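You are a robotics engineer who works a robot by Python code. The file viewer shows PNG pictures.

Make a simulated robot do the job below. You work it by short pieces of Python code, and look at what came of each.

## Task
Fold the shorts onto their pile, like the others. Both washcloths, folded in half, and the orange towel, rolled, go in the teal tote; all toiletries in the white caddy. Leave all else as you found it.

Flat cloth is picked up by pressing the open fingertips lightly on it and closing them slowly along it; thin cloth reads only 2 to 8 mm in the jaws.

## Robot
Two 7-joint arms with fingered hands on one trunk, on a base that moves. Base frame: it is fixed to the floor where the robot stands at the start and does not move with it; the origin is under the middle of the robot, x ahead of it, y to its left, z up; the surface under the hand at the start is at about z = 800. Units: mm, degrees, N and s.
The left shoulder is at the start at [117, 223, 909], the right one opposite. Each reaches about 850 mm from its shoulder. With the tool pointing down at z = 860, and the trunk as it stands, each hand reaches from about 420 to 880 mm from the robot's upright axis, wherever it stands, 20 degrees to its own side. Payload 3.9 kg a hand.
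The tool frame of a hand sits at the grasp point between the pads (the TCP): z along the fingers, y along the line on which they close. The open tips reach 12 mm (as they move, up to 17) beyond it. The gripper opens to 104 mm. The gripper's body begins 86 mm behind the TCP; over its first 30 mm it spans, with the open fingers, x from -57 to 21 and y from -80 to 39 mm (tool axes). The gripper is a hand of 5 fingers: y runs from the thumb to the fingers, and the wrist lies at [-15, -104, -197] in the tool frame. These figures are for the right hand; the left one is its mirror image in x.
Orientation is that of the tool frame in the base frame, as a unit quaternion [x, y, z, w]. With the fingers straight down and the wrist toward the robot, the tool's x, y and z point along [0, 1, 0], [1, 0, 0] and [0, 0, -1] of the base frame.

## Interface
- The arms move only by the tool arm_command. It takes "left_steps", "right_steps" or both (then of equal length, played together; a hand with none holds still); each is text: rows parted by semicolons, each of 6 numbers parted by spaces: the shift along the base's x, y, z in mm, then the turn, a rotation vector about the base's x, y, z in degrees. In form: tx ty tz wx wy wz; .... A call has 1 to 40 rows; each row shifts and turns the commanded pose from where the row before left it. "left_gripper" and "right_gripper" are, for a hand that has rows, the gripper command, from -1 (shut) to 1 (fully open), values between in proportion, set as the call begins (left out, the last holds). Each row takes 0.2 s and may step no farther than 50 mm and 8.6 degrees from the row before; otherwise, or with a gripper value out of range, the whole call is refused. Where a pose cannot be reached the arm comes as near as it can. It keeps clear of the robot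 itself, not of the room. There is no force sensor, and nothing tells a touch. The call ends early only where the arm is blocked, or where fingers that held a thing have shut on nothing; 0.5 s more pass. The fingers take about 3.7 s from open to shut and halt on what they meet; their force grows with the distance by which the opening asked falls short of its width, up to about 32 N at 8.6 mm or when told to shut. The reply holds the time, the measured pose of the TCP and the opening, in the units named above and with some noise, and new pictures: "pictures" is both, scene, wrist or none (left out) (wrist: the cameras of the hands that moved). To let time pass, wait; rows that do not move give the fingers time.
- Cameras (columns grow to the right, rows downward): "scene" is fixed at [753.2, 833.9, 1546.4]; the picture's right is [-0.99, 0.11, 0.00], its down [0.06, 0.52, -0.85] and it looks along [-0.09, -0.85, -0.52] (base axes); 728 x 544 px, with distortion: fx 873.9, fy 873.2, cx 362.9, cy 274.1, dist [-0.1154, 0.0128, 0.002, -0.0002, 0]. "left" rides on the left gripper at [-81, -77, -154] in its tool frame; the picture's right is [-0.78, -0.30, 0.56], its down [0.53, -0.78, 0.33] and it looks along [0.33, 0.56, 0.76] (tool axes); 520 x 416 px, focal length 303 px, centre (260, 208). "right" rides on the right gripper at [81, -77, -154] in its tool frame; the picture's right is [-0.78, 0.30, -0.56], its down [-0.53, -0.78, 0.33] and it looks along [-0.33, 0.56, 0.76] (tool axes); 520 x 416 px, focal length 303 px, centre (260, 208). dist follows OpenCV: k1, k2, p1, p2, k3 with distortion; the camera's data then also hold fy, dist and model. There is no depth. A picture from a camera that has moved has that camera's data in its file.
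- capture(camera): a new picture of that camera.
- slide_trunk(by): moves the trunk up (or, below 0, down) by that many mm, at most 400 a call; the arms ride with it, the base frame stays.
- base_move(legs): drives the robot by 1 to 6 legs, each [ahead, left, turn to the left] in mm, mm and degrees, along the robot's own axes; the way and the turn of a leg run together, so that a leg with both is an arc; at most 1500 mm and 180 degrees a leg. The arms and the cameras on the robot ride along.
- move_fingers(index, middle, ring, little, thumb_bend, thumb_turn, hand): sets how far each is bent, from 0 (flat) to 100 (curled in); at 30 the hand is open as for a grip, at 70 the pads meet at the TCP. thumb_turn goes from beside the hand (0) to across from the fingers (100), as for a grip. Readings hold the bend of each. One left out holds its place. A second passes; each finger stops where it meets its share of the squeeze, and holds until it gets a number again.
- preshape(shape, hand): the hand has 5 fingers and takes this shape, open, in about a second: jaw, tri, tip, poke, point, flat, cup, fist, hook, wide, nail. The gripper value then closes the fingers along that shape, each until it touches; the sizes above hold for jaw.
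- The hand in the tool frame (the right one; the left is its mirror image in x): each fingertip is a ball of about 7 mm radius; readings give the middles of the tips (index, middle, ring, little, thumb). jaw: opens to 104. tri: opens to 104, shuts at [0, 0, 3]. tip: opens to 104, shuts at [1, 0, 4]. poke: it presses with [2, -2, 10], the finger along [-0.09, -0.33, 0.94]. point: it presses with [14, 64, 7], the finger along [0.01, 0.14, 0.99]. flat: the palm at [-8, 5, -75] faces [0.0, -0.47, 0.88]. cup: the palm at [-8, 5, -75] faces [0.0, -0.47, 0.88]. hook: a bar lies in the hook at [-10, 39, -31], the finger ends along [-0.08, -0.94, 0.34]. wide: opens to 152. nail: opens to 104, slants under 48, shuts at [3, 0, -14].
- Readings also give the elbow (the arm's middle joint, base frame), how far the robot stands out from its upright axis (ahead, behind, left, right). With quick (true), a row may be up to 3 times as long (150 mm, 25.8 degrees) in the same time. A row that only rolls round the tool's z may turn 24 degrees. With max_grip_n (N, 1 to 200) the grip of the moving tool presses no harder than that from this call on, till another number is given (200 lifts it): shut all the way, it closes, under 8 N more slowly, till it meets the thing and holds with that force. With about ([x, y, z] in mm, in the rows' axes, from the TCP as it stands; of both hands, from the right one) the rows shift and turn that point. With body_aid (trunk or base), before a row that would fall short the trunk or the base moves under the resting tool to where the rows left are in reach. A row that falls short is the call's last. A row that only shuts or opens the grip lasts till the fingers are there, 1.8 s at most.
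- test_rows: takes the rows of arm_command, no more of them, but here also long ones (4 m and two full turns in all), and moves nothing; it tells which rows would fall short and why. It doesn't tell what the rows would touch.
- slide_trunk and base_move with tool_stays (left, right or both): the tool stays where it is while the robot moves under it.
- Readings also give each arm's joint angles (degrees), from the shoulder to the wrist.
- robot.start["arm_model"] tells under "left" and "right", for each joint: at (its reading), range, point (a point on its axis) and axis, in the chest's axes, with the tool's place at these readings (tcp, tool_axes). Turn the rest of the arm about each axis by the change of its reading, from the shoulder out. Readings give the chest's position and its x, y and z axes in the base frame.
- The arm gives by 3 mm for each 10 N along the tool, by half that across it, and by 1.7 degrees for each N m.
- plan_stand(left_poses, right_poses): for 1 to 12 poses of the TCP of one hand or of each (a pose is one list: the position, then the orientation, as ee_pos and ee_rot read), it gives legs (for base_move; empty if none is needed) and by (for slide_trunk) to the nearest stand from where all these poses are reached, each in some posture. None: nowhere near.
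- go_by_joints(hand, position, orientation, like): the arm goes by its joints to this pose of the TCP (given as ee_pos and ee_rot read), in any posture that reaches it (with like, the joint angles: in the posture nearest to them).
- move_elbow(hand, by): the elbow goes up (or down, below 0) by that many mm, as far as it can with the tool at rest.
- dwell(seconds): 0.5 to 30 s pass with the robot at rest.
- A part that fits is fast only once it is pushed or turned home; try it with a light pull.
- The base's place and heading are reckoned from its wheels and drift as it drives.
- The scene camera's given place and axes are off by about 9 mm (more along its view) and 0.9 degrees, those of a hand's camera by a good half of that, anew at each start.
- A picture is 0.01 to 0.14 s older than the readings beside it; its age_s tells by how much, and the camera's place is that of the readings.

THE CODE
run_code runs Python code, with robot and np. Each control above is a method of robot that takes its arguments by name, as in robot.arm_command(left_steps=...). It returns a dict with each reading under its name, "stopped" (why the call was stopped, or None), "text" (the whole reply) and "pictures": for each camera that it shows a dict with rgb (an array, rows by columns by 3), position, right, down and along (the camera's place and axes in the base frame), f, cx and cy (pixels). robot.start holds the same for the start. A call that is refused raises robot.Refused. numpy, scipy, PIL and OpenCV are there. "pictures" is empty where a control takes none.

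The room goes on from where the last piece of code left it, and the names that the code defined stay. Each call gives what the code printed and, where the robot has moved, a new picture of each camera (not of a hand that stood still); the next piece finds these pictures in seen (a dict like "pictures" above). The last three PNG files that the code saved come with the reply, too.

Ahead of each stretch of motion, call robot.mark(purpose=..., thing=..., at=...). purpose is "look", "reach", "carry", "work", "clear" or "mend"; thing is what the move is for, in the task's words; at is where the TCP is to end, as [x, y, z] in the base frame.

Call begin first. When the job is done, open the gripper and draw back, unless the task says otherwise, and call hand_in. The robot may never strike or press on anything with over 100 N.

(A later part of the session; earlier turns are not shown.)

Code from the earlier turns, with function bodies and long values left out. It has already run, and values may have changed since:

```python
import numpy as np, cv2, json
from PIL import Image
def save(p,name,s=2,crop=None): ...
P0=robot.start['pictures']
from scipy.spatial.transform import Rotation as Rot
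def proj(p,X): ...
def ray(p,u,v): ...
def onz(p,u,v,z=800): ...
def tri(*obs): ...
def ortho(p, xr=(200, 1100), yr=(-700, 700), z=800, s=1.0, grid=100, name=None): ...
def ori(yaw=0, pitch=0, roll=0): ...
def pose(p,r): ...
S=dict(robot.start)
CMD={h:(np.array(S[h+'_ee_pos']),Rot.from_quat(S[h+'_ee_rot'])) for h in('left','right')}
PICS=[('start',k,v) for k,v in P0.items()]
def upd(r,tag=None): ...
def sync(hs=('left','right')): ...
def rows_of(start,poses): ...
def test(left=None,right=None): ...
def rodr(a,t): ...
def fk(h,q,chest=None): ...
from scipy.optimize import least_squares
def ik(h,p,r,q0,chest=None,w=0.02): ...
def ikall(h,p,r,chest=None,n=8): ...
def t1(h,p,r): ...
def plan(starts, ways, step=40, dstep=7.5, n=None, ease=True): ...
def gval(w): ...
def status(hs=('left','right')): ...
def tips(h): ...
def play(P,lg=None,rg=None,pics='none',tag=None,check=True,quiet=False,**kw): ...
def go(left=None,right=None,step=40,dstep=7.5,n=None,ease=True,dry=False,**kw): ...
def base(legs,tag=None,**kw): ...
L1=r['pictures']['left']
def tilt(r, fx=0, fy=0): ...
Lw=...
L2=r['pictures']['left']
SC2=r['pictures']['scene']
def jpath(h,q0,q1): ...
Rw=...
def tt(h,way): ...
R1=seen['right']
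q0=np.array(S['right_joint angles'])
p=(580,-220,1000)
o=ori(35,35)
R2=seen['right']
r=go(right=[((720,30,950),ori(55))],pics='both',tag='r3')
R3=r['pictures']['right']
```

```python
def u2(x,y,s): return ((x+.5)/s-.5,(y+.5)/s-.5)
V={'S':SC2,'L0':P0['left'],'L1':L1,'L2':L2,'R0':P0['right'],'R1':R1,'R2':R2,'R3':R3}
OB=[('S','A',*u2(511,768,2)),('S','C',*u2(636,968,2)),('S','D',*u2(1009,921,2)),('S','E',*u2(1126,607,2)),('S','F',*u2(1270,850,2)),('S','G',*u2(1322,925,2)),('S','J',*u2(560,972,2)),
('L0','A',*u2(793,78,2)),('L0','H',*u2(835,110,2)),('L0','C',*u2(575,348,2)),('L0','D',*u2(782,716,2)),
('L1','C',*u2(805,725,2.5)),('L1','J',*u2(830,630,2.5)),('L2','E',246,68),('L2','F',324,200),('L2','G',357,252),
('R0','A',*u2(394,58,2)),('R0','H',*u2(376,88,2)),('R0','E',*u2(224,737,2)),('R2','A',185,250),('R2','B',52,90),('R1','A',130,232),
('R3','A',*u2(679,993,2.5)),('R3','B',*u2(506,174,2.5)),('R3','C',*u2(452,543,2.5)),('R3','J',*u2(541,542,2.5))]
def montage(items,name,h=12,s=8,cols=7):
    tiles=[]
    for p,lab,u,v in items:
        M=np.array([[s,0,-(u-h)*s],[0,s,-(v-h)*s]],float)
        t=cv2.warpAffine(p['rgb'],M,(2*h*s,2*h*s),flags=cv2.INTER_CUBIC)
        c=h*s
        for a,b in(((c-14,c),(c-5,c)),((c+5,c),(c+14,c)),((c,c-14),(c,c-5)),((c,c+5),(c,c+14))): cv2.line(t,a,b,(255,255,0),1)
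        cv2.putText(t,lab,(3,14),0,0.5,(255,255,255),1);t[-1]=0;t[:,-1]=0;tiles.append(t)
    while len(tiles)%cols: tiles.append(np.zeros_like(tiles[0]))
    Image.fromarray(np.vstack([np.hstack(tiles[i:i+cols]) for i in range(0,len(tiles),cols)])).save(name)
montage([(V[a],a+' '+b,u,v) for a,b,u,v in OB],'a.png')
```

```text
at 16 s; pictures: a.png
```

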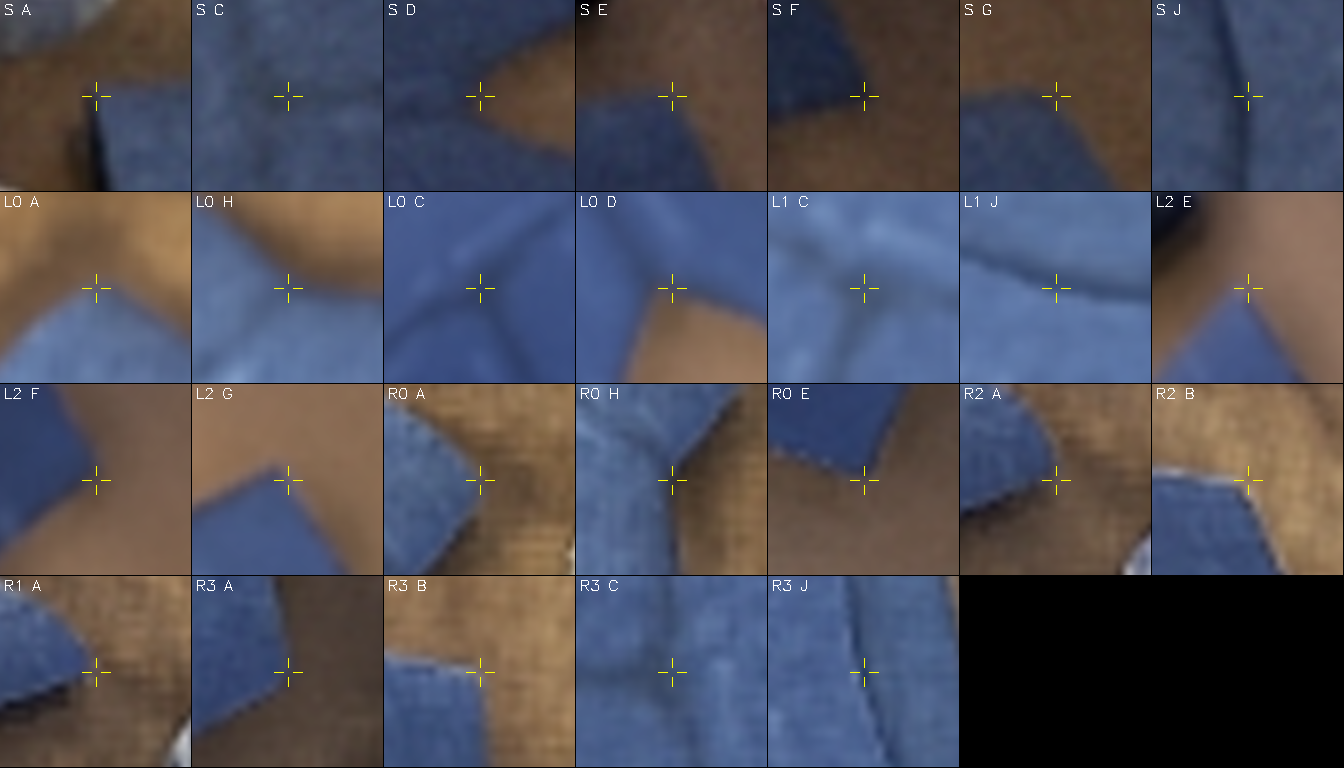

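```python
corr=[(-.5,-1.2),(-3,0),(-1,.2),(.7,-1),(1,.2),(-1,-1.3),(-.6,1.7),(.7,-1),(.5,.3),(0,1),(-1.5,0),(.2,-1),(-.7,.2),(-1,0),(.7,-1.5),(-1.4,-2.2),(.7,1),(0,-1.7),(.5,-.2),(.7,-1),(-.6,.5),(0,-.5),(.2,1),(.2,0),(0,.5),(0,0)]
OB2=[(a,b,u+c[0],v+c[1]) for (a,b,u,v),c in zip(OB,corr)]
CAL={'S':np.zeros(6),'L':np.zeros(6),'R':np.zeros(6)}
def fix(p,k,cal=None):
    c=(cal or CAL)[k[0].upper()];A=np.array([p['right'],p['down'],p['along']],float).T
    U,_,Vt=np.linalg.svd(A);A=U@Vt
    B=A@Rot.from_rotvec(c[3:],degrees=True).as_matrix();q=dict(p)
    q['position']=np.asarray(p['position'])+A@c[:3];q['right'],q['down'],q['along']=B.T;return q
# fingertips seen by the own camera
def tipsw(pos,rot,ft): return np.array(pos)+rot.apply(np.array(ft))
FIX=[]
tw=tips('right')
for i,uv in enumerate([(659,535),(706,570),(762,592)]): FIX.append(('R3',tw[i],*u2(*uv,2.5),2.0))
tw=tipsw([740.9,80.2,965.3],Rot.from_quat([0.379,0.925,0.001,-0.002]),[[-6.0,37.1,3.7],[10.8,36.7,4.0],[27.4,38.2,-0.6]])
for i,uv in enumerate([(615,527),(568,555),(516,577)]): FIX.append(('L1',tw[i],*u2(*uv,2.5),2.0))
for a,X,u,v,s in FIX: print(a,(proj(V[a],X)[0]-[u,v]).round(1))
def ba(OB2,FIX,free=()):
    names=sorted({o[1] for o in OB2});x0=[np.zeros(18),[805]]
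    for n in names:
        o=[o for o in OB2 if o[1]==n][0];x0.append(np.r_[onz(V[o[0]],o[2],o[3],805)[:2],0])
    x0=np.concatenate(x0)
    def f(x):
        cal={'S':x[:6],'L':x[6:12],'R':x[12:18]};W={k:fix(p,k,cal) for k,p in V.items()};r=[]
        Pt=x[19:].reshape(-1,3)+[0,0,x[18]]
        for a,b,u,v in OB2: r+=list((proj(W[a],Pt[names.index(b)])[0]-[u,v])/0.9)
        for a,X,u,v,s in FIX: r+=list((proj(W[a],X)[0]-[u,v])/s)
        r+=[x[19+3*i+2]/(100 if n in free else 1.0) for i,n in enumerate(names)]
        return np.r_[r,x[:3]/7,x[3:6]/.6,x[6:9]/3.5,x[9:12]/.35,x[12:15]/3.5,x[15:18]/.35]
    s=least_squares(f,x0);sd=np.sqrt(np.diag(np.linalg.inv(s.jac.T@s.jac)))
    print('z',s.x[18].round(1),'+-',sd[18].round(1),'rms',np.sqrt(np.mean(s.fun[:2*len(OB2)]**2)).round(2));print(s.x[:18].reshape(3,6).round(2))
    Pt={n:(s.x[19+3*i:22+3*i]+[0,0,s.x[18]]).round(1) for i,n in enumerate(names)};print(Pt)
    return {'S':s.x[:6],'L':s.x[6:12],'R':s.x[12:18]},Pt,s
cal,PT,s=ba(OB2,FIX);print(s.fun[:2*len(OB2)+12].round(1))
cal0,_,_=ba(OB2,[])
```

```text
R3 [0.2 8.4]
R3 [0. 7.]
R3 [-1.   8.7]
L1 [8.8 4. ]
L1 [9.8 5.9]
L1 [8.8 5.4]
z 807.1 +- 1.4 rms 0.76
[[  3.51  -3.61 -10.35  -0.6   -0.31   0.37]
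 [  5.51   2.92  -0.91  -0.25   0.15   0.22]
 [  1.94   3.43   4.35  -0.45  -0.55  -0.52]]
{'A': array([802.8, -94.3, 807.9]), 'B': array([790.3, 305.3, 807.9]), 'C': array([733. , 100.9, 806.2]), 'D': array([503.2,  90.3, 806.9]), 'E': array([ 329.2, -234.6,  807.3]), 'F': array([317.8,  50.1, 806.6]), 'G': array([314.2, 117.9, 807.3]), 'H': array([763.4, -95.1, 807.3]), 'J': array([774.6, 102.1, 806.7])}
[-0.8  0.3 -0.2 -0.2  0.4 -0.2 -1.   0.3  1.3  0.1  0.   0.4  0.2 -0.6
  0.8  0.7 -0.3 -0.3  0.1 -1.1 -0.1 -0.2 -0.4  1.1  1.3  0.3 -0.3  0.
 -1.2  0.  -0.1 -0.2  0.2  0.8 -0.4  0.6 -0.3  0.5  0.4 -0.8 -2.4  1.5
  0.6 -0.  -0.6 -0.5  1.6  0.   0.5 -0.8  0.1 -1.9  0.1  0.6  0.2  0.2
 -0.1  1.3  0.  -0.8  0.7  0.2  0.3  0.1]
z 811.2 +- 2.1 rms 0.67
[[ 4.58 -2.16 -5.89 -0.52 -0.43  0.09]
 [ 1.44  2.72 -0.38 -0.26  0.11  0.17]
 [ 3.03 -1.15  3.13 -0.35 -0.68 -0.73]]
{'A': array([803. , -90.2, 811.6]), 'B': array([787.9, 308.1, 811.9]), 'C': array([732.2, 103.9, 810.4]), 'D': array([504.9,  92.8, 811.5]), 'E': array([ 332.4, -232.5,  811.5]), 'F': array([320.7,  49.9, 810.7]), 'G': array([317. , 117.2, 811.4]), 'H': array([763.8, -91. , 811.3]), 'J': array([773.4, 105.4, 810.7])}
at 16 s; pictures: none, as the robot has not moved
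```

```python
CAL=cal
robot.mark(purpose='reach',thing='shorts',at=[325,363,815])
r=upd(robot.move_elbow(hand='left',by=100));status()
r=base([[0,255,0]],tag='b1')
for k in('left','right'):
    c=robot.capture(camera=k);PICS.append(('b1',k,c['pictures'][k]));V[k[0].upper()+'4']=c['pictures'][k]
ortho(fix(V['R4'],'R'),(200,1100),(100,1000),z=806,name='a.png');ortho(fix(V['L4'],'L'),(200,700),(0,700),z=806,s=2,grid=50,name='b.png');
```

```text
left [350.3 139.8 945.3] err [0.3 1.8 0.3] [-0.1  0.2 -0. ] w 45.6 bend [52.0, 52.0, 52.0, 52.0, 53.0, 100.0] q [168, 60, -104, 122, 148, -71, -26] elb [222.0, 497.0, 1055.0]
right [720.9  30.1 950.2] err [0.9 0.1 0.2] [-0.1 -0.1 -0. ] w 44.4 bend [52.0, 52.0, 52.0, 52.0, 53.0, 100.0] q [134, -2, -82, 26, 109, -78, -23] elb [419.0, -189.0, 1033.0]
base None [3.2, 253.8, 0.6] 20.3
left [350.  394.9 945.3] err [0. 0. 0.] [0. 0. 0.] w 45.6 bend [52.0, 52.0, 52.0, 52.0, 53.0, 100.0] q [168, 60, -104, 122, 148, -71, -26] elb [220.0, 750.0, 1055.0]
right [721.2 288.  950.5] err [0. 0. 0.] [0. 0. 0.] w 44.4 bend [52.0, 52.0, 52.0, 52.0, 53.0, 100.0] q [134, -2, -82, 26, 109, -78, -23] elb [421.0, 66.0, 1033.0]
at 20 s; pictures: scene, right, left, a.png, b.png
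```

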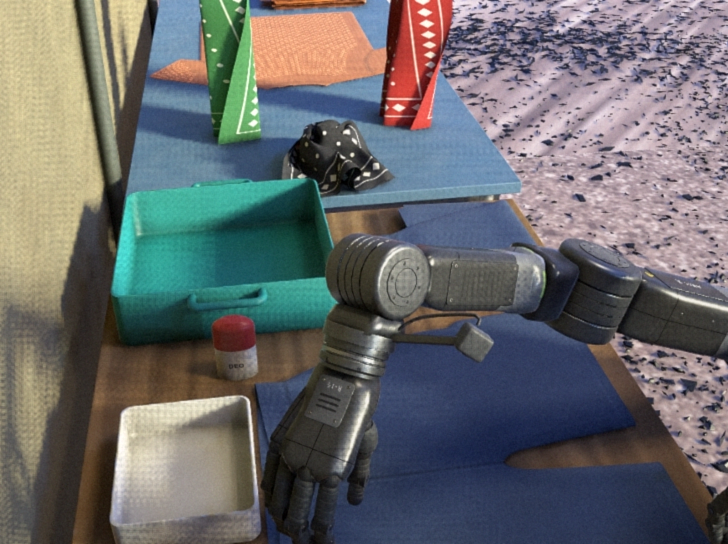

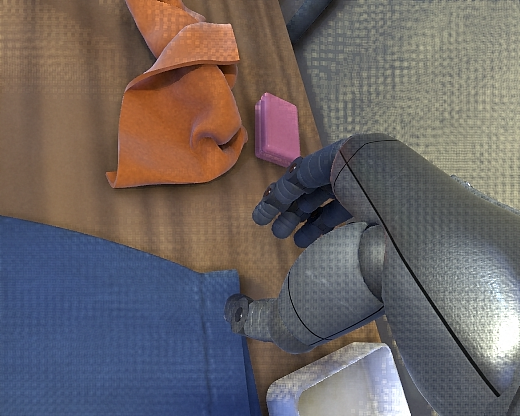

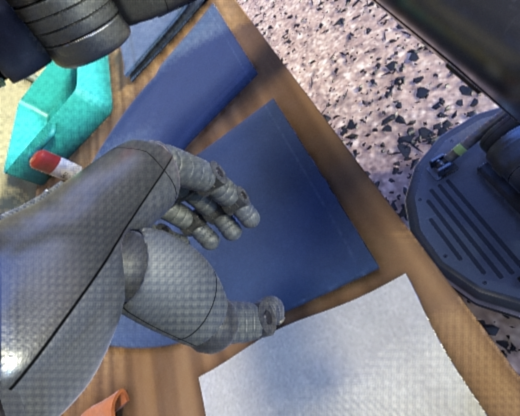

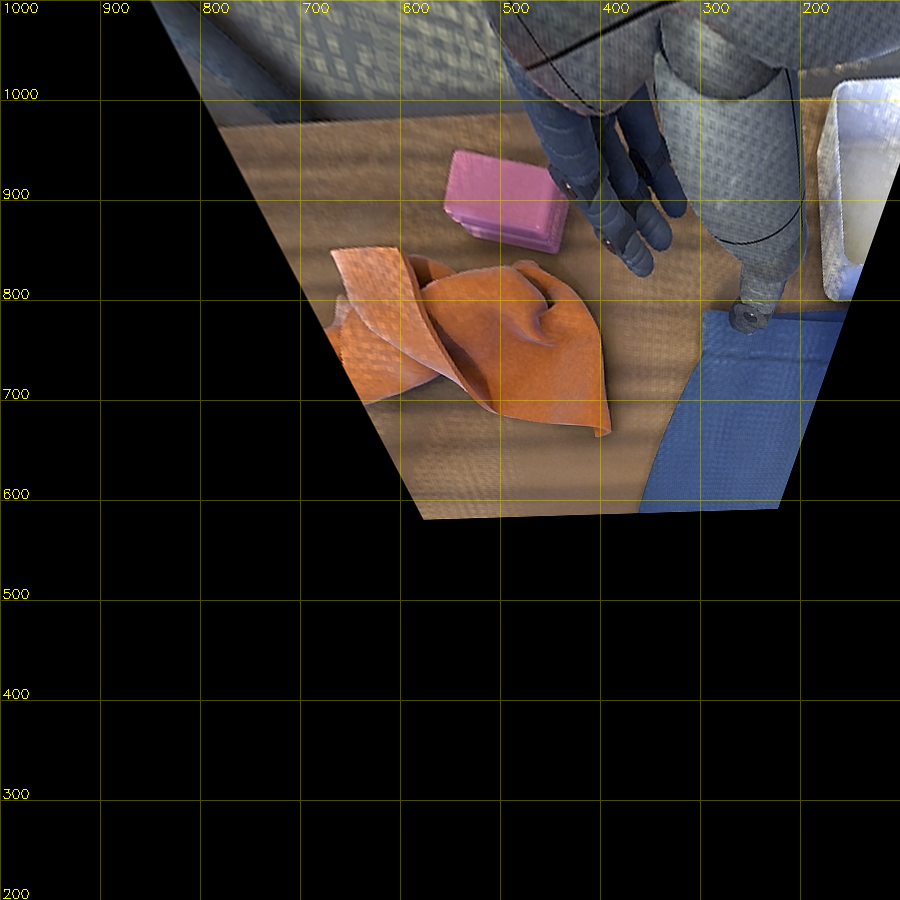

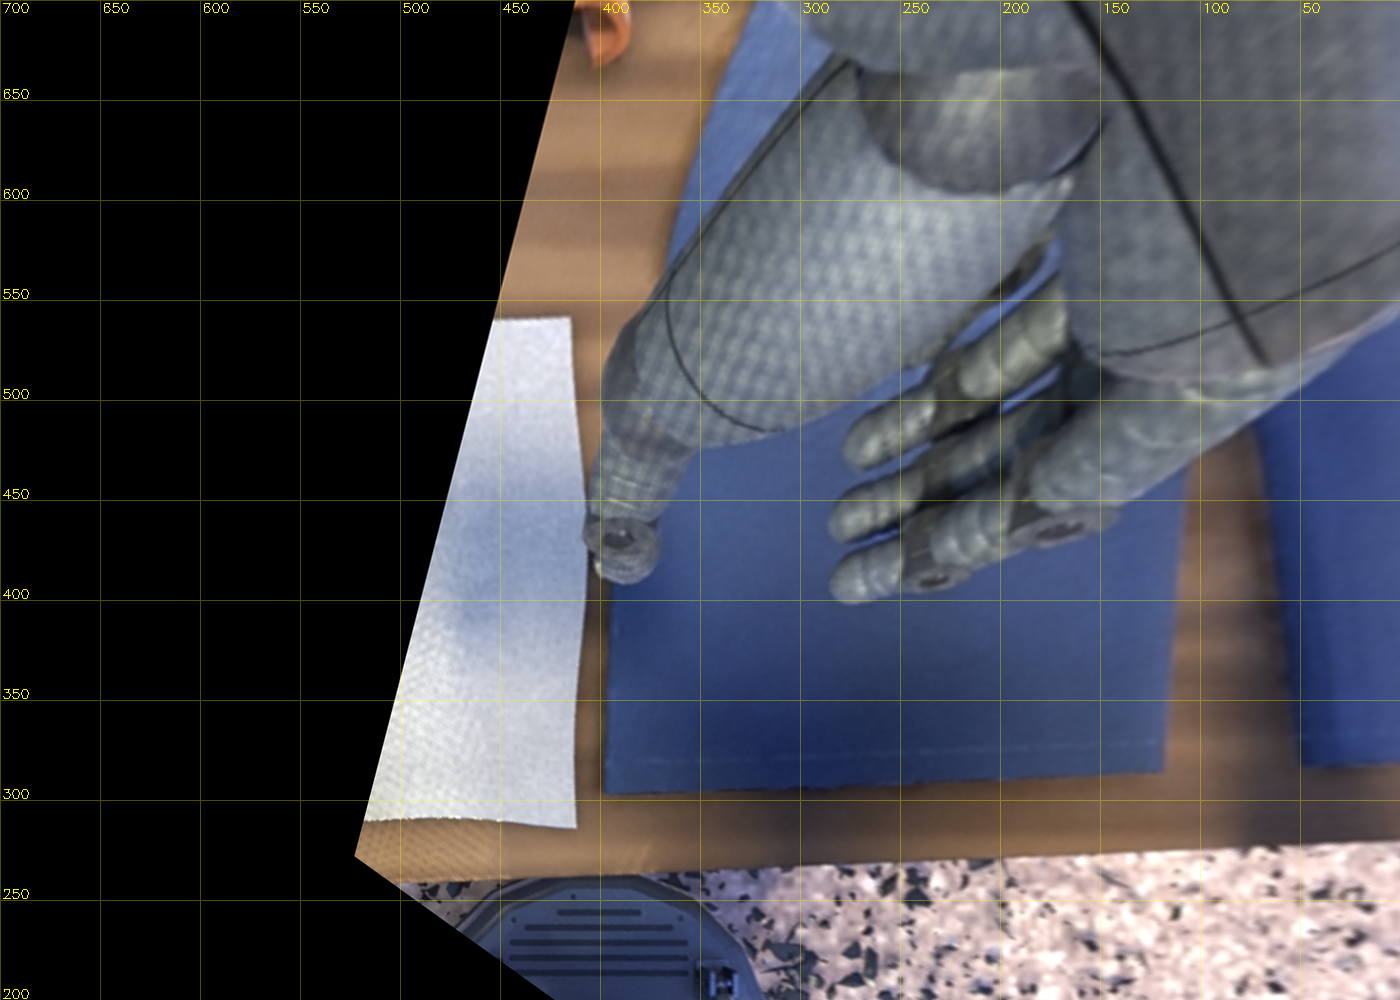

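```python
oL=ori(-89);oR=ori(57)
r=go(left=[((325,362,870),oL),((323,359,823),oL)],right=[((738,266,875),oR),((740,263,823),oR)],step=30,pics='both',tag='pre1')
V['L5']=r['pictures']['left'];V['R5']=r['pictures']['right']
print(tips('left').round(1),tips('right').round(1),S['chest position'])
def mark(p,k,pts,s=2,crop=None):
    q=fix(p,k);im=cv2.resize(p['rgb'],None,fx=s,fy=s,interpolation=cv2.INTER_CUBIC)
    for X in pts:
        (u,v),z=proj(q,X)
        if z>0 and abs(u)<5000 and abs(v)<5000: cv2.drawMarker(im,(int((u+.5)*s),int((v+.5)*s)),(255,255,0),cv2.MARKER_CROSS,10,1)
    if crop: im=im[int(crop[1]*s):int(crop[3]*s),int(crop[0]*s):int(crop[2]*s)]
    return im
def flat(X,z): X=np.array(X,float);X[...,2]=z;return X
Image.fromarray(mark(V['L5'],'L',list(flat(tips('left'),806))+[(303,398,806),PT['G']])).save('a.png')
Image.fromarray(mark(V['R5'],'R',list(flat(tips('right'),806))+[(789,298,806),(750,298,806)])).save('b.png')
```

```text
t 22.6 rows 6
left [322.6 357.1 824. ] err [-0.4 -1.9  1. ] [-0.   0.2 -0.1] w 45.6 bend [52.0, 52.0, 52.0, 52.0, 53.0, 100.0] q [143, 61, -93, 142, 124, -57, -10] elb [265.0, 755.0, 995.9]
right [739.8 262.4 822.7] err [-0.2 -0.6 -0.3] [0.1 0.1 0.2] w 44.4 bend [52.0, 52.0, 52.0, 52.0, 53.0, 100.0] q [121, 8, -84, 44, 104, -67, -22] elb [442.0, 4.0, 962.0]
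[[316.6 326.7 820.7]
 [333.1 327.3 821.2]
 [349.7 327.9 824. ]
 [364.9 324.2 835.7]
 [321.8 388.  821.7]] [[750.6 291.2 818.9]
 [764.6 282.1 818.9]
 [778.8 273.1 822.8]
 [792.8 267.9 834.7]
 [723.  236.3 819.1]] [84.6, 253.4, 922.2]
at 23 s; pictures: scene, right, left, a.png, b.png
```

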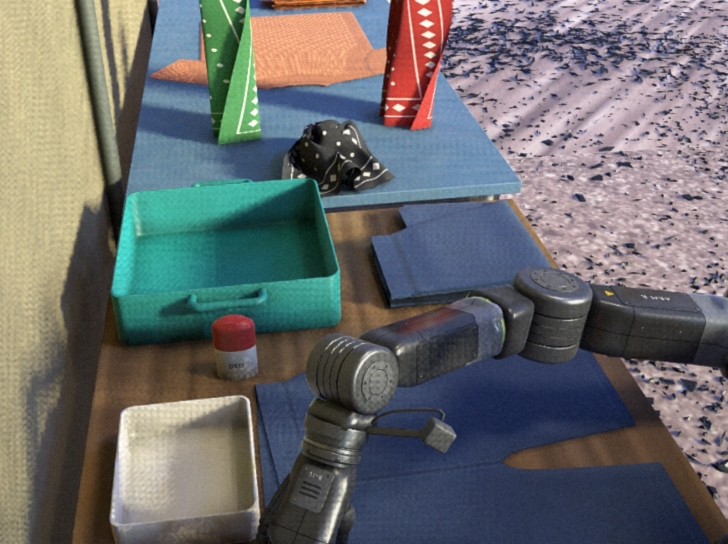

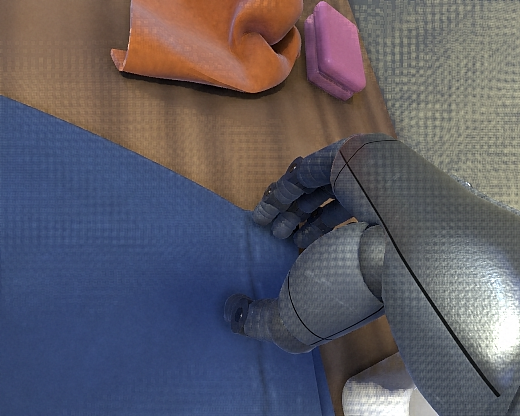

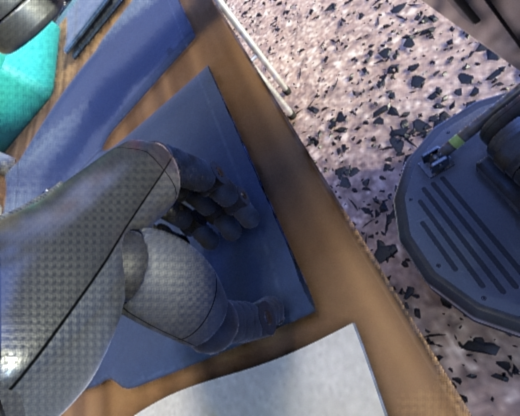

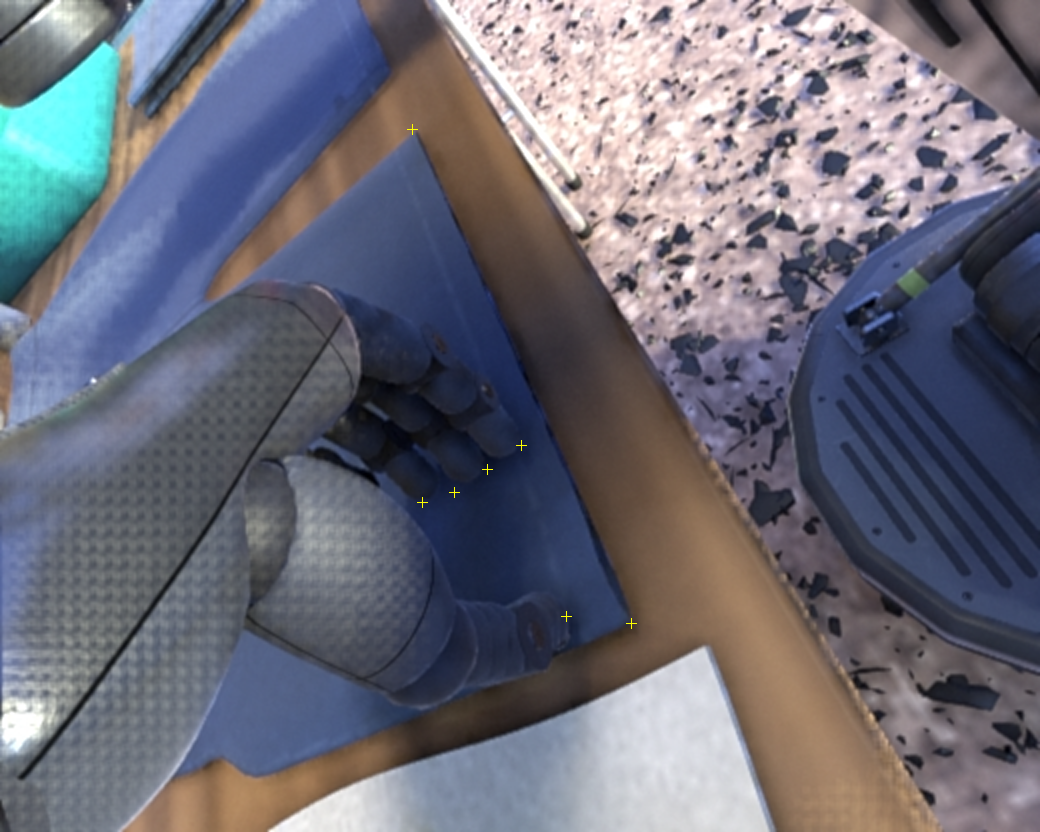

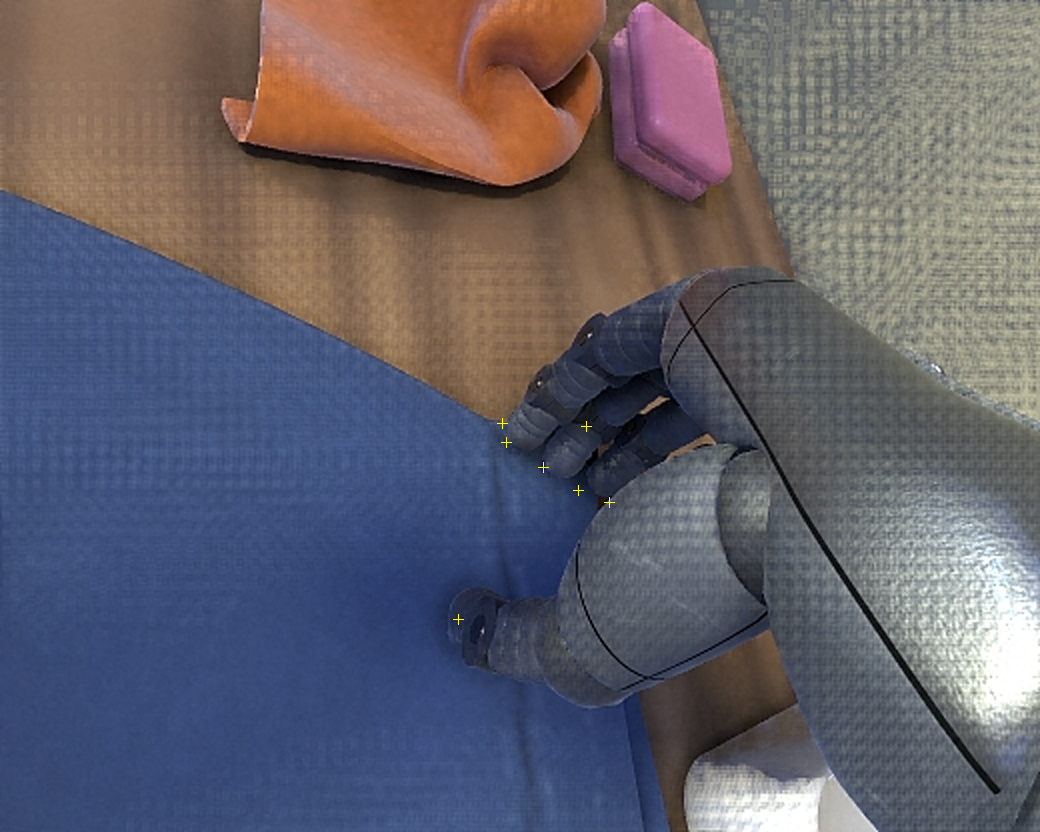

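```python
def dz(h,z): p=CMD[h][0].copy();p[2]=z;return [(p,CMD[h][1])]
CMD['left']=(CMD['left'][0]+[0,0,0],CMD['left'][1])
for z in (816,813):
    r=go(left=[((325,360,z),oL)],right=dz('right',z),n=1)
    print(S['left_fingertips'],S['right_fingertips'])
```

```text
t 23.2 rows 1
left [324.3 358.3 816.8] err [-0.7 -1.7  0.8] [-0.   0.2 -0.1] w 45.6 bend [52.0, 52.0, 52.0, 52.0, 53.0, 100.0] q [142, 62, -93, 142, 123, -56, -11] elb [266.0, 756.0, 992.0]
right [739.8 261.7 815.8] err [-0.2 -1.3 -0.2] [ 0.2 -0.1  0.1] w 44.4 bend [52.0, 52.0, 52.0, 52.0, 53.0, 100.0] q [121, 9, -84, 45, 104, -66, -22] elb [443.0, 1.0, 958.0]
[[-6.5, 30.3, 3.3], [10.0, 30.0, 2.8], [26.6, 29.6, -0.1], [41.7, 33.6, -11.9], [-0.3, -30.9, 2.3]] [[6.5, 30.1, 3.9], [-10.2, 30.0, 3.8], [-27.0, 30.1, -0.1], [-41.6, 33.3, -12.1], [0.0, -31.1, 3.6]]
t 23.8 rows 1
left [323.8 358.2 814.7] err [-1.2 -1.8  1.7] [-0.   0.2 -0.1] w 46.0 bend [52.0, 52.0, 52.0, 52.0, 52.0, 100.0] q [142, 62, -94, 142, 122, -56, -11] elb [266.0, 756.0, 991.0]
right [739.7 261.9 814. ] err [-0.3 -1.1  1. ] [ 0.3 -0.2  0.2] w 44.8 bend [52.0, 53.0, 52.0, 52.0, 53.0, 100.0] q [120, 9, -84, 45, 104, -66, -22] elb [443.0, 1.0, 957.0]
[[-6.5, 30.3, 3.3], [10.0, 30.0, 2.8], [26.6, 29.6, -0.1], [41.7, 33.6, -11.9], [-0.3, -30.9, 2.3]] [[6.5, 30.1, 3.9], [-10.2, 30.0, 3.8], [-27.0, 30.1, -0.1], [-41.6, 33.3, -12.1], [0.0, -31.1, 3.6]]
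at 24 s; pictures: scene, right, left
```

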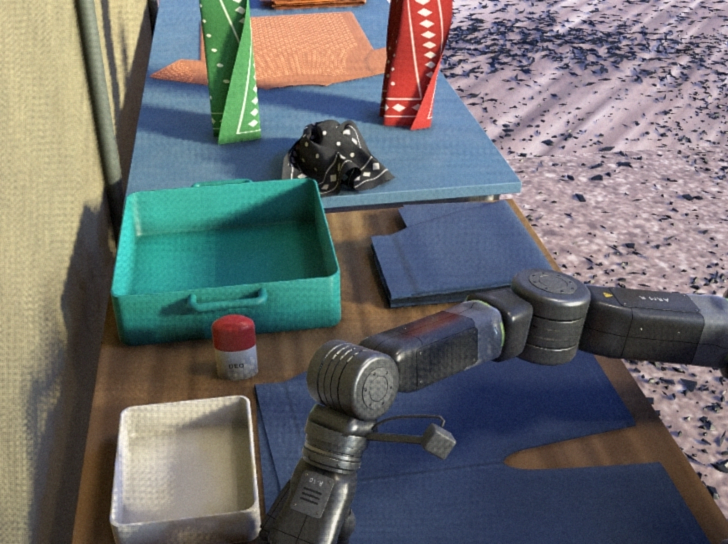

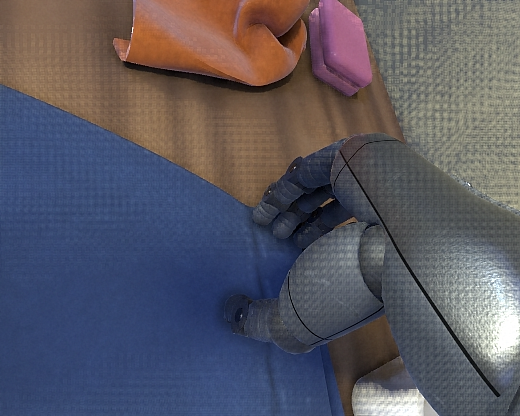

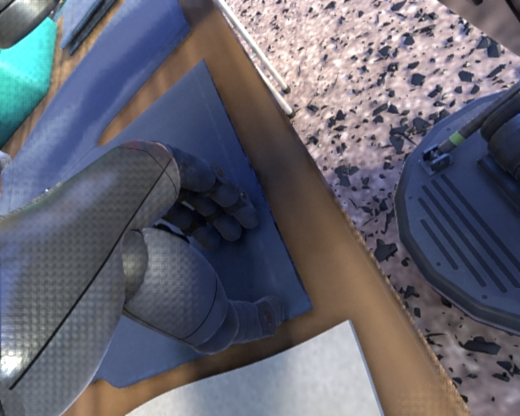

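```python
oL=ori(-89,-1);oR=ori(57,-1)
def pinch_rows(h,z,shift,n,o=None):
    p0,o0=CMD[h];o=o or o0;out=[]
    for i in range(n):
        p=p0+np.array([shift[0],shift[1],0])*min(1,(i+1)/(n-2));p[2]=z;out.append((p,o))
    return out
yR=oR.apply([0,1,0])
r=play({'left':pinch_rows('left',812,(0,-20),10,oL),'right':pinch_rows('right',812,-20*yR[:2],10,oR)},lg=0,rg=0,pics='wrist',tag='pinch1')
print(r['text'][:900])
save(r['pictures']['left'],'a.png',4,(150,140,370,380));save(r['pictures']['right'],'b.png',4,(150,140,370,380))
```

```text
t 26.3 rows 10
left [324.1 337.8 815. ] err [-0.9 -2.2  3. ] [-0.1 -0.  -0.1] w 0.0 bend [69.0, 70.0, 71.0, 72.0, 70.0, 100.0] q [142, 56, -94, 142, 120, -54, -6] elb [288.0, 738.0, 1004.0]
right [727.7 245.3 814.5] err [-1.4 -0.9  2.5] [ 0.2 -0.1  0.2] w 0.0 bend [67.0, 70.0, 72.0, 72.0, 70.0, 100.0] q [121, 13, -84, 51, 103, -66, -19] elb [440.0, -22.0, 957.0]
time_s: 26.3
left_ee_pos: [324.1, 337.8, 815.0]
left_ee_rot: [1.0, 0.008, 0.0, -0.008]
left_width: 0.0
left_shape: jaw
left_bend: [69.0, 70.0, 71.0, 72.0, 70.0, 100.0]
left_fingertips: [[-6.0, 6.0, 4.5], [11.0, 4.1, 4.9], [28.1, 1.6, 0.1], [43.3, 2.0, -11.6], [1.4, -11.2, 4.5]]
left_joint angles: [141.8, 56.3, -93.5, 141.7, 119.8, -54.4, -5.6]
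left_elbow: [288.0, 738.0, 1004.0]
right_ee_pos: [727.7, 245.3, 814.5]
right_ee_rot: [0.282, 0.959, -0.006, -0.002]
right_width: 0.0
right_shape: jaw
right_bend: [67.0, 70.0, 72.0, 72.0, 70.0, 100.0]
right_fingertips: [[7.2, 5.4, 4.5], [-9.8, 5.8, 4.2], [-28.4, -0.4, 0.2], [-42.5, 1.5, -12.4], [0.5, -6.6, 3.9]]
right_joint angles: [120.6, 12.8, -84.1, 51.2, 102.9, -66.4, -19.2]
right_elbow: [440.0, -22.0, 957.0]
left joints allow a turn about the tool's z of: [200.0, 0.0]
right joints allow a turn about the tool's z of: [110.0, -20.0]
trunk travel
at 27 s; pictures: scene, right, left, a.png, b.png
```

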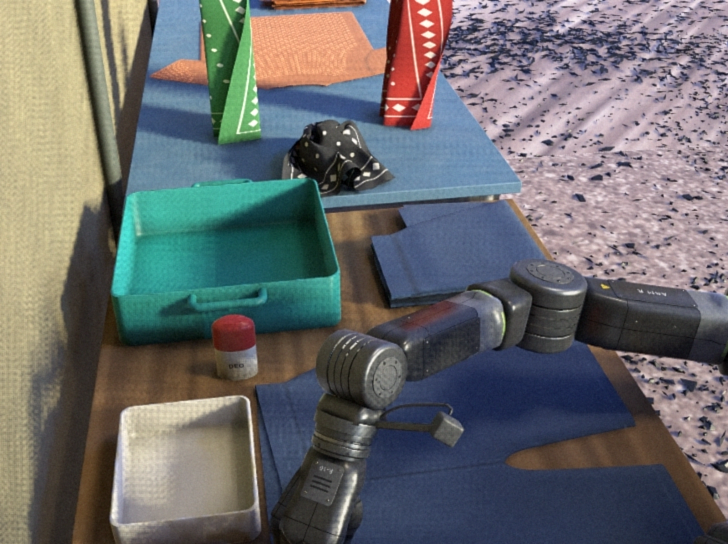

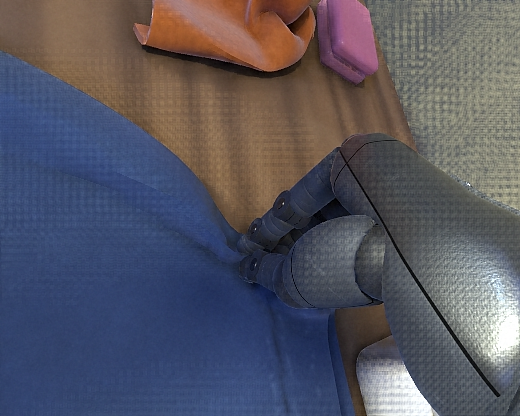

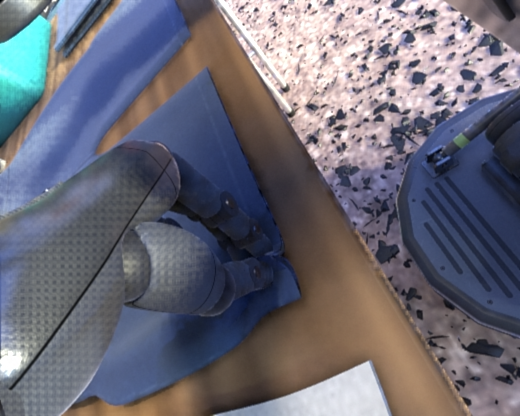

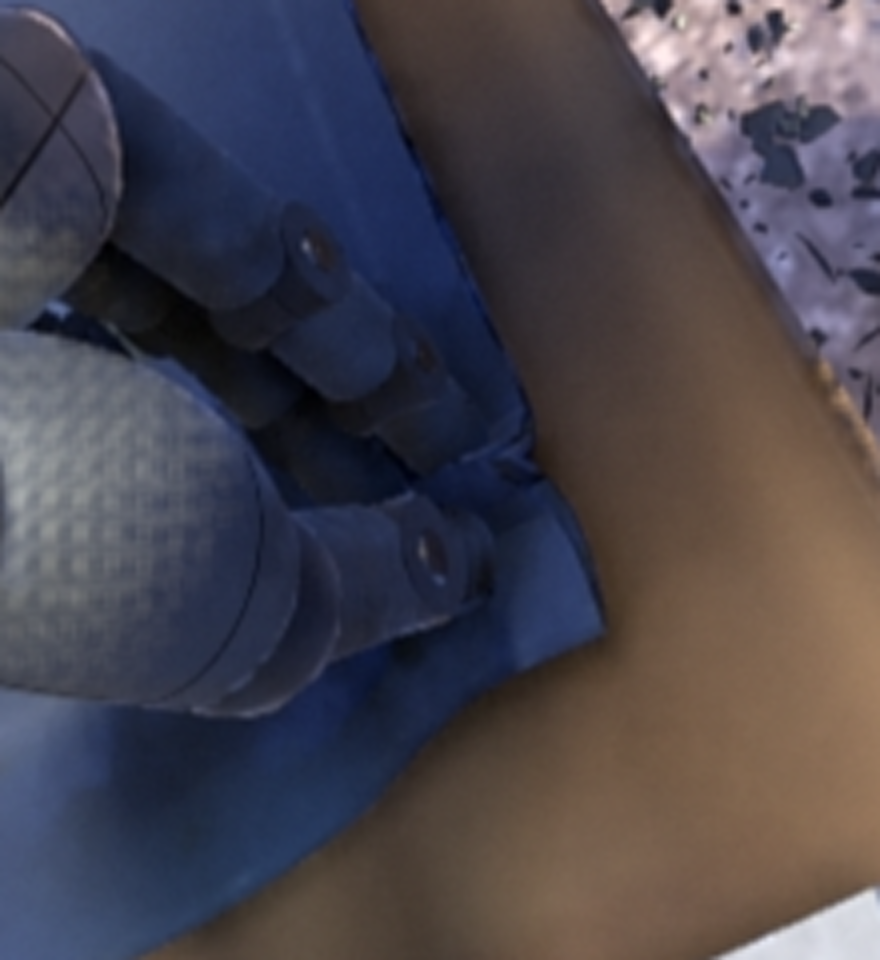

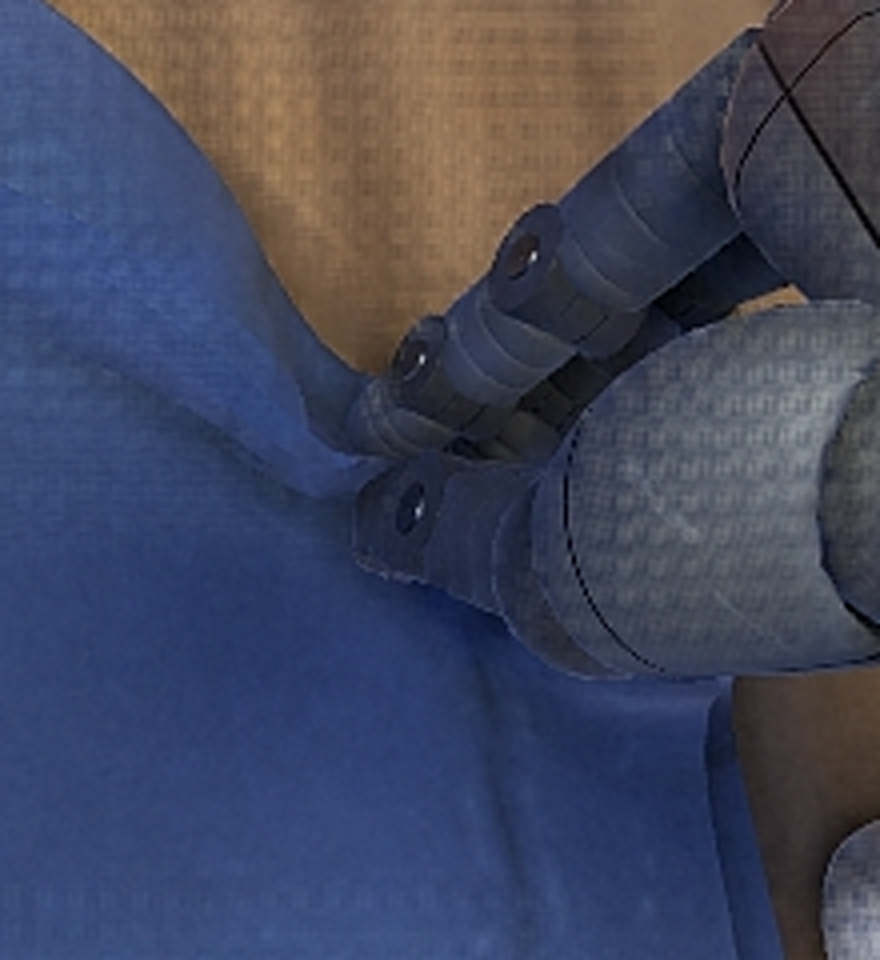

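```python
Lw=[((330,310,900),oL),((350,191,1040),oL)]
Rw=[((728,235,855),oR),((728,208,900),tilt(oR,8,10))]
D=np.array([0,214,0])
Le=[(np.array((340,-110,960))+D,oL),(np.array((330,-162,835))+D,oL)]
Re=[(np.array((732,-28,868))+D,tilt(oR,15,20)),(np.array((735,-40,832))+D,tilt(oR,15,20))]
test(Lw+Le,Rw+Re)
robot.mark(purpose='work',thing='shorts',at=[350,191,1040])
r=go(left=Lw,right=Rw,step=28,pics='both',tag='lift1')
```

```text
every row is in reach
left fingertips at the last pose, as now bent (base frame): [[322.0, 44.0, 831.0], [335.0, 47.0, 832.0], [357.0, 50.0, 836.0], [372.0, 49.0, 848.0], [328.0, 60.0, 832.0]]
right fingertips at the last pose, as now bent (base frame): [[733.0, 182.0, 829.0], [749.0, 170.0, 830.0], [758.0, 158.0, 833.0], [767.0, 147.0, 845.0], [733.0, 170.0, 826.0]]
t 30.2 rows 11
left [ 349.2  189.  1040.9] err [-0.8 -2.   0.9] [ 0.   0.2 -0.1] w 0.0 bend [68.0, 70.0, 72.0, 72.0, 70.0, 100.0] q [151, 18, -69, 96, 131, -77, 4] elb [360.0, 563.0, 1110.0]
right [727.4 206.4 899.6] err [-0.6 -1.6 -0.4] [0.  0.1 0.1] w 0.0 bend [67.0, 71.0, 72.0, 72.0, 70.0, 100.0] q [125, 24, -80, 61, 107, -62, -20] elb [420.0, -83.0, 977.0]
at 31 s; pictures: scene, right, left
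```

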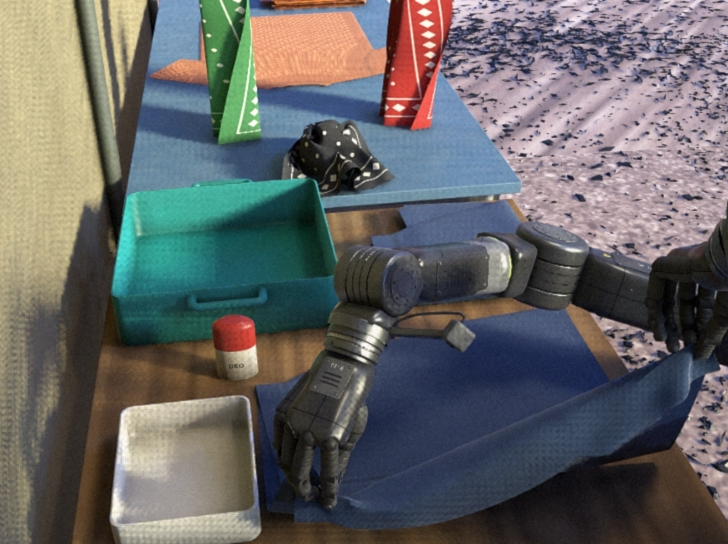

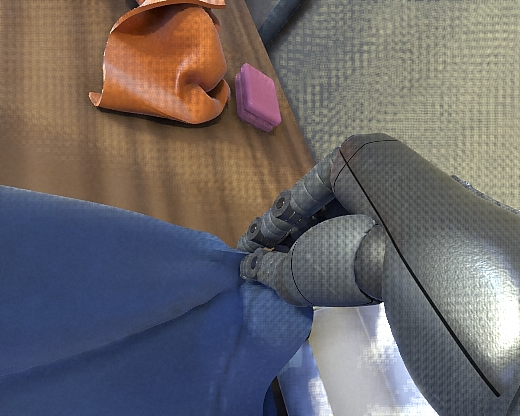

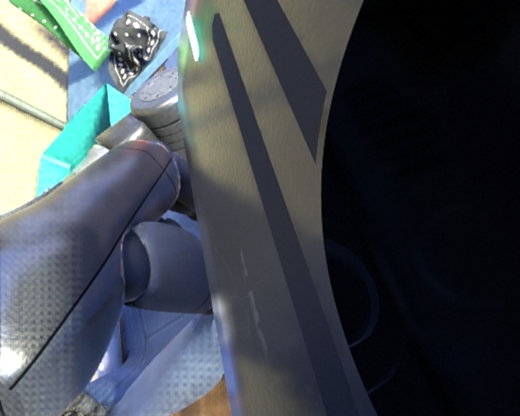

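```python
robot.mark(purpose='work',thing='shorts',at=[330,-162,835])
r=base([[0,-214,0]],tag='b2')
```

```text
base None [3.8, 38.4, 0.3] 32.6
left [ 349.7  -24.5 1040.8] err [0. 0. 0.] [0. 0. 0.] w 0.0 bend [68.0, 70.0, 72.0, 72.0, 70.0, 100.0] q [151, 18, -70, 96, 131, -77, 4] elb [361.0, 351.0, 1110.0]
right [728.3  -7.  899.2] err [0. 0. 0.] [0. 0. 0.] w 0.0 bend [67.0, 71.0, 72.0, 72.0, 70.0, 100.0] q [125, 24, -80, 61, 107, -62, -20] elb [421.0, -295.0, 977.0]
at 33 s; pictures: scene, right, left
```

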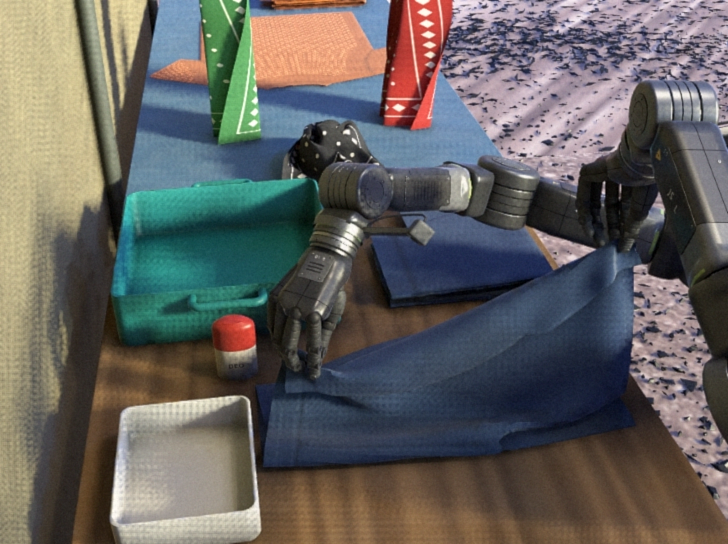

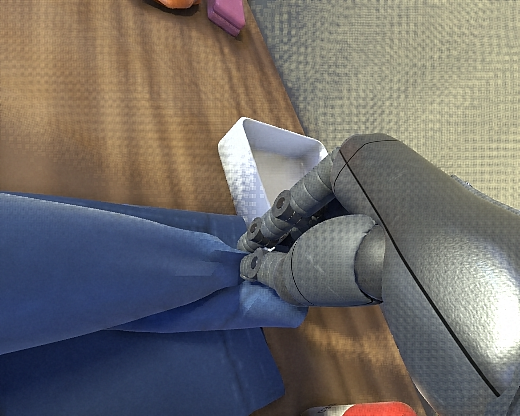

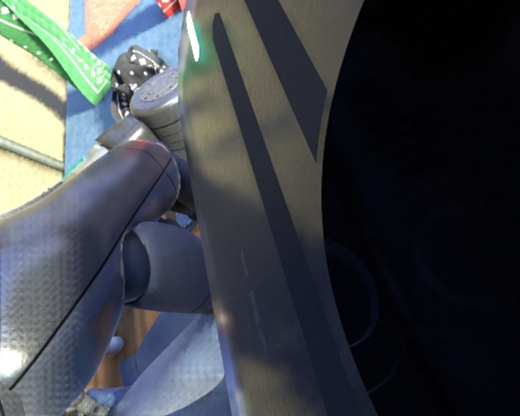

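```python
save(seen['scene'],'a.png',3,(230,200,700,500))
ortho(fix(seen['scene'],'S'),(250,900),(-350,250),z=808,s=1.6,grid=50,name='b.png');
```

```text
at 33 s; pictures: a.png, b.png
```

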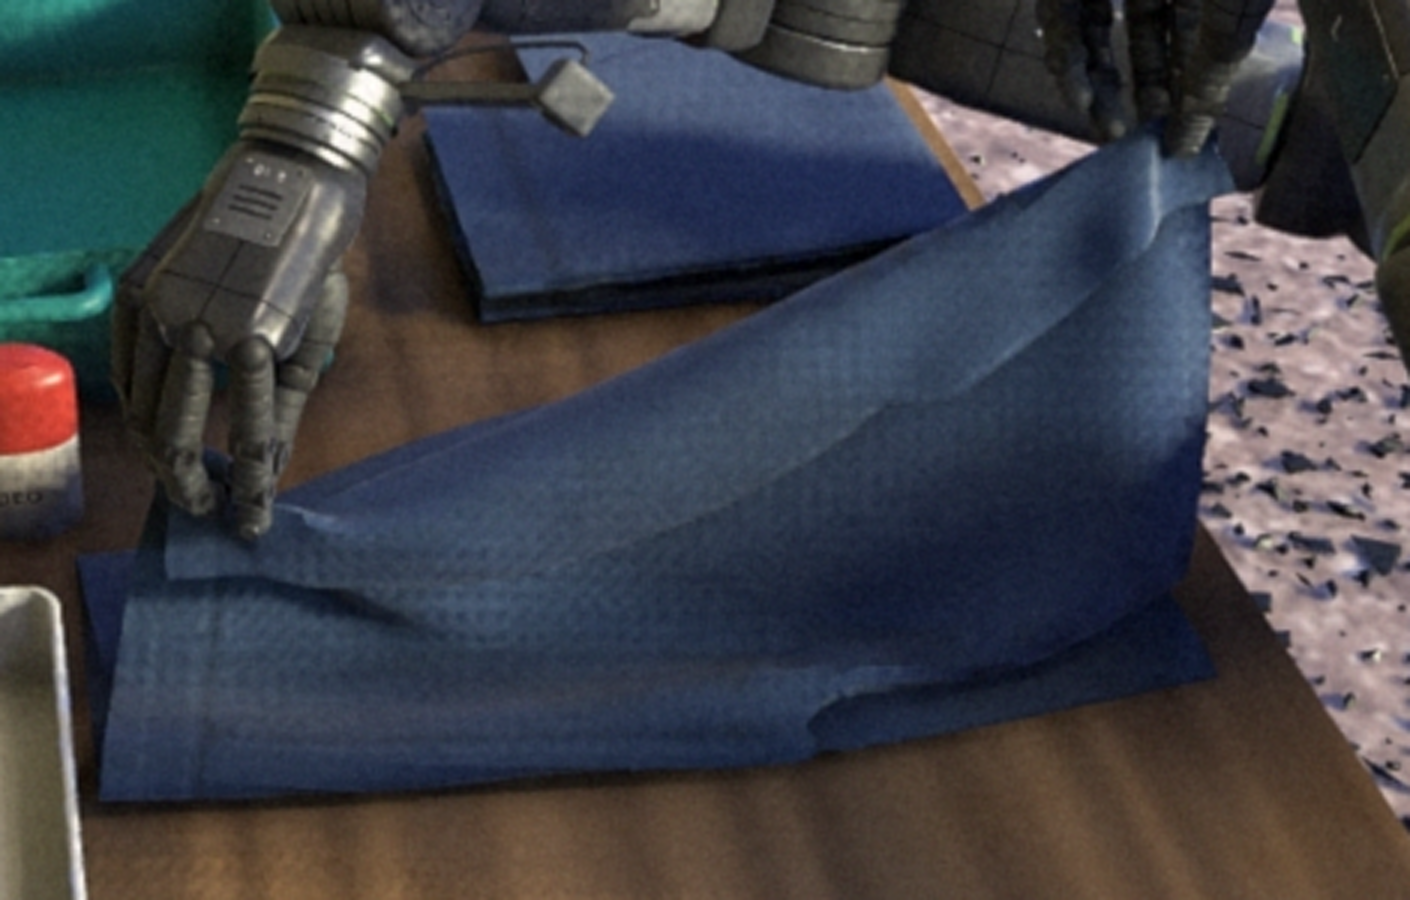

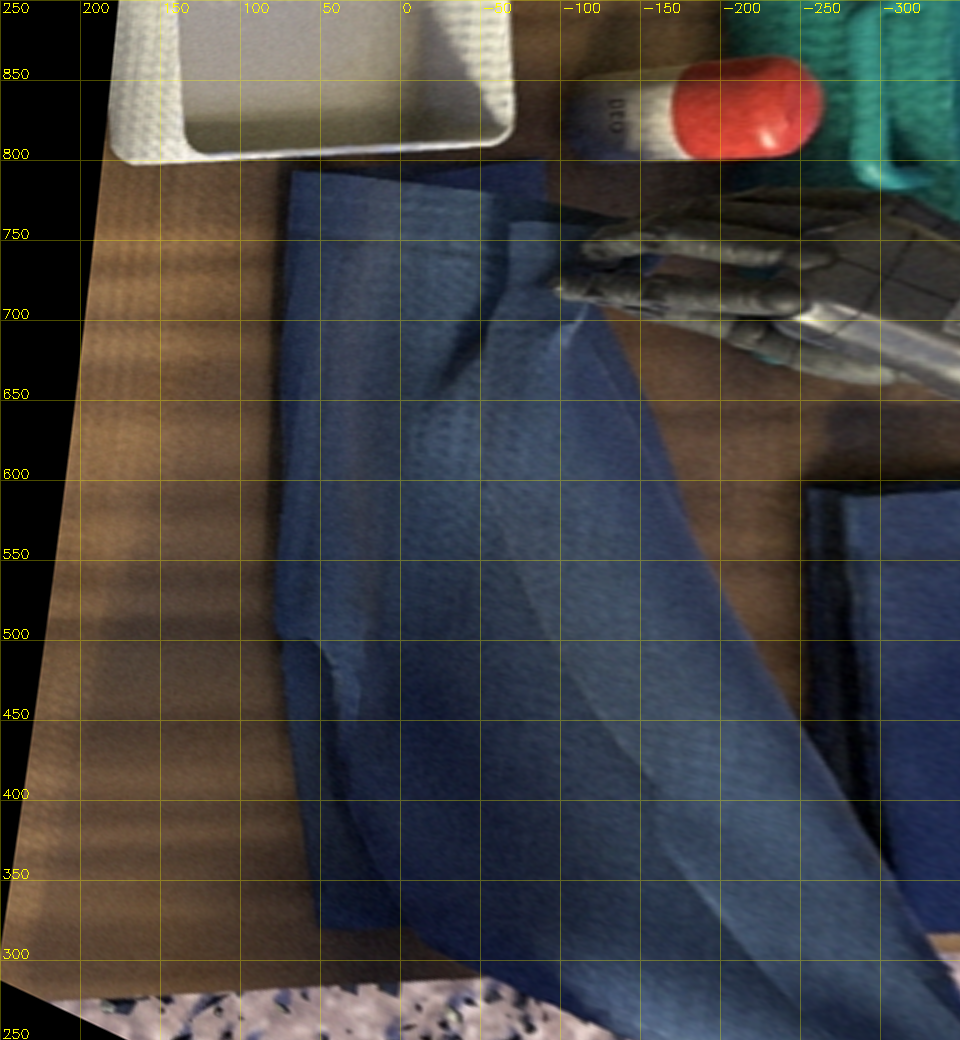

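```python
ortho(fix(seen['right'],'R'),(500,900),(-200,250),z=808,s=2,grid=50,name='a.png');
print(fix(seen['right'],'R')['position'])
```

```text
[ 603.92210711  -51.50479294 1029.26279803]
at 33 s; pictures: a.png
```

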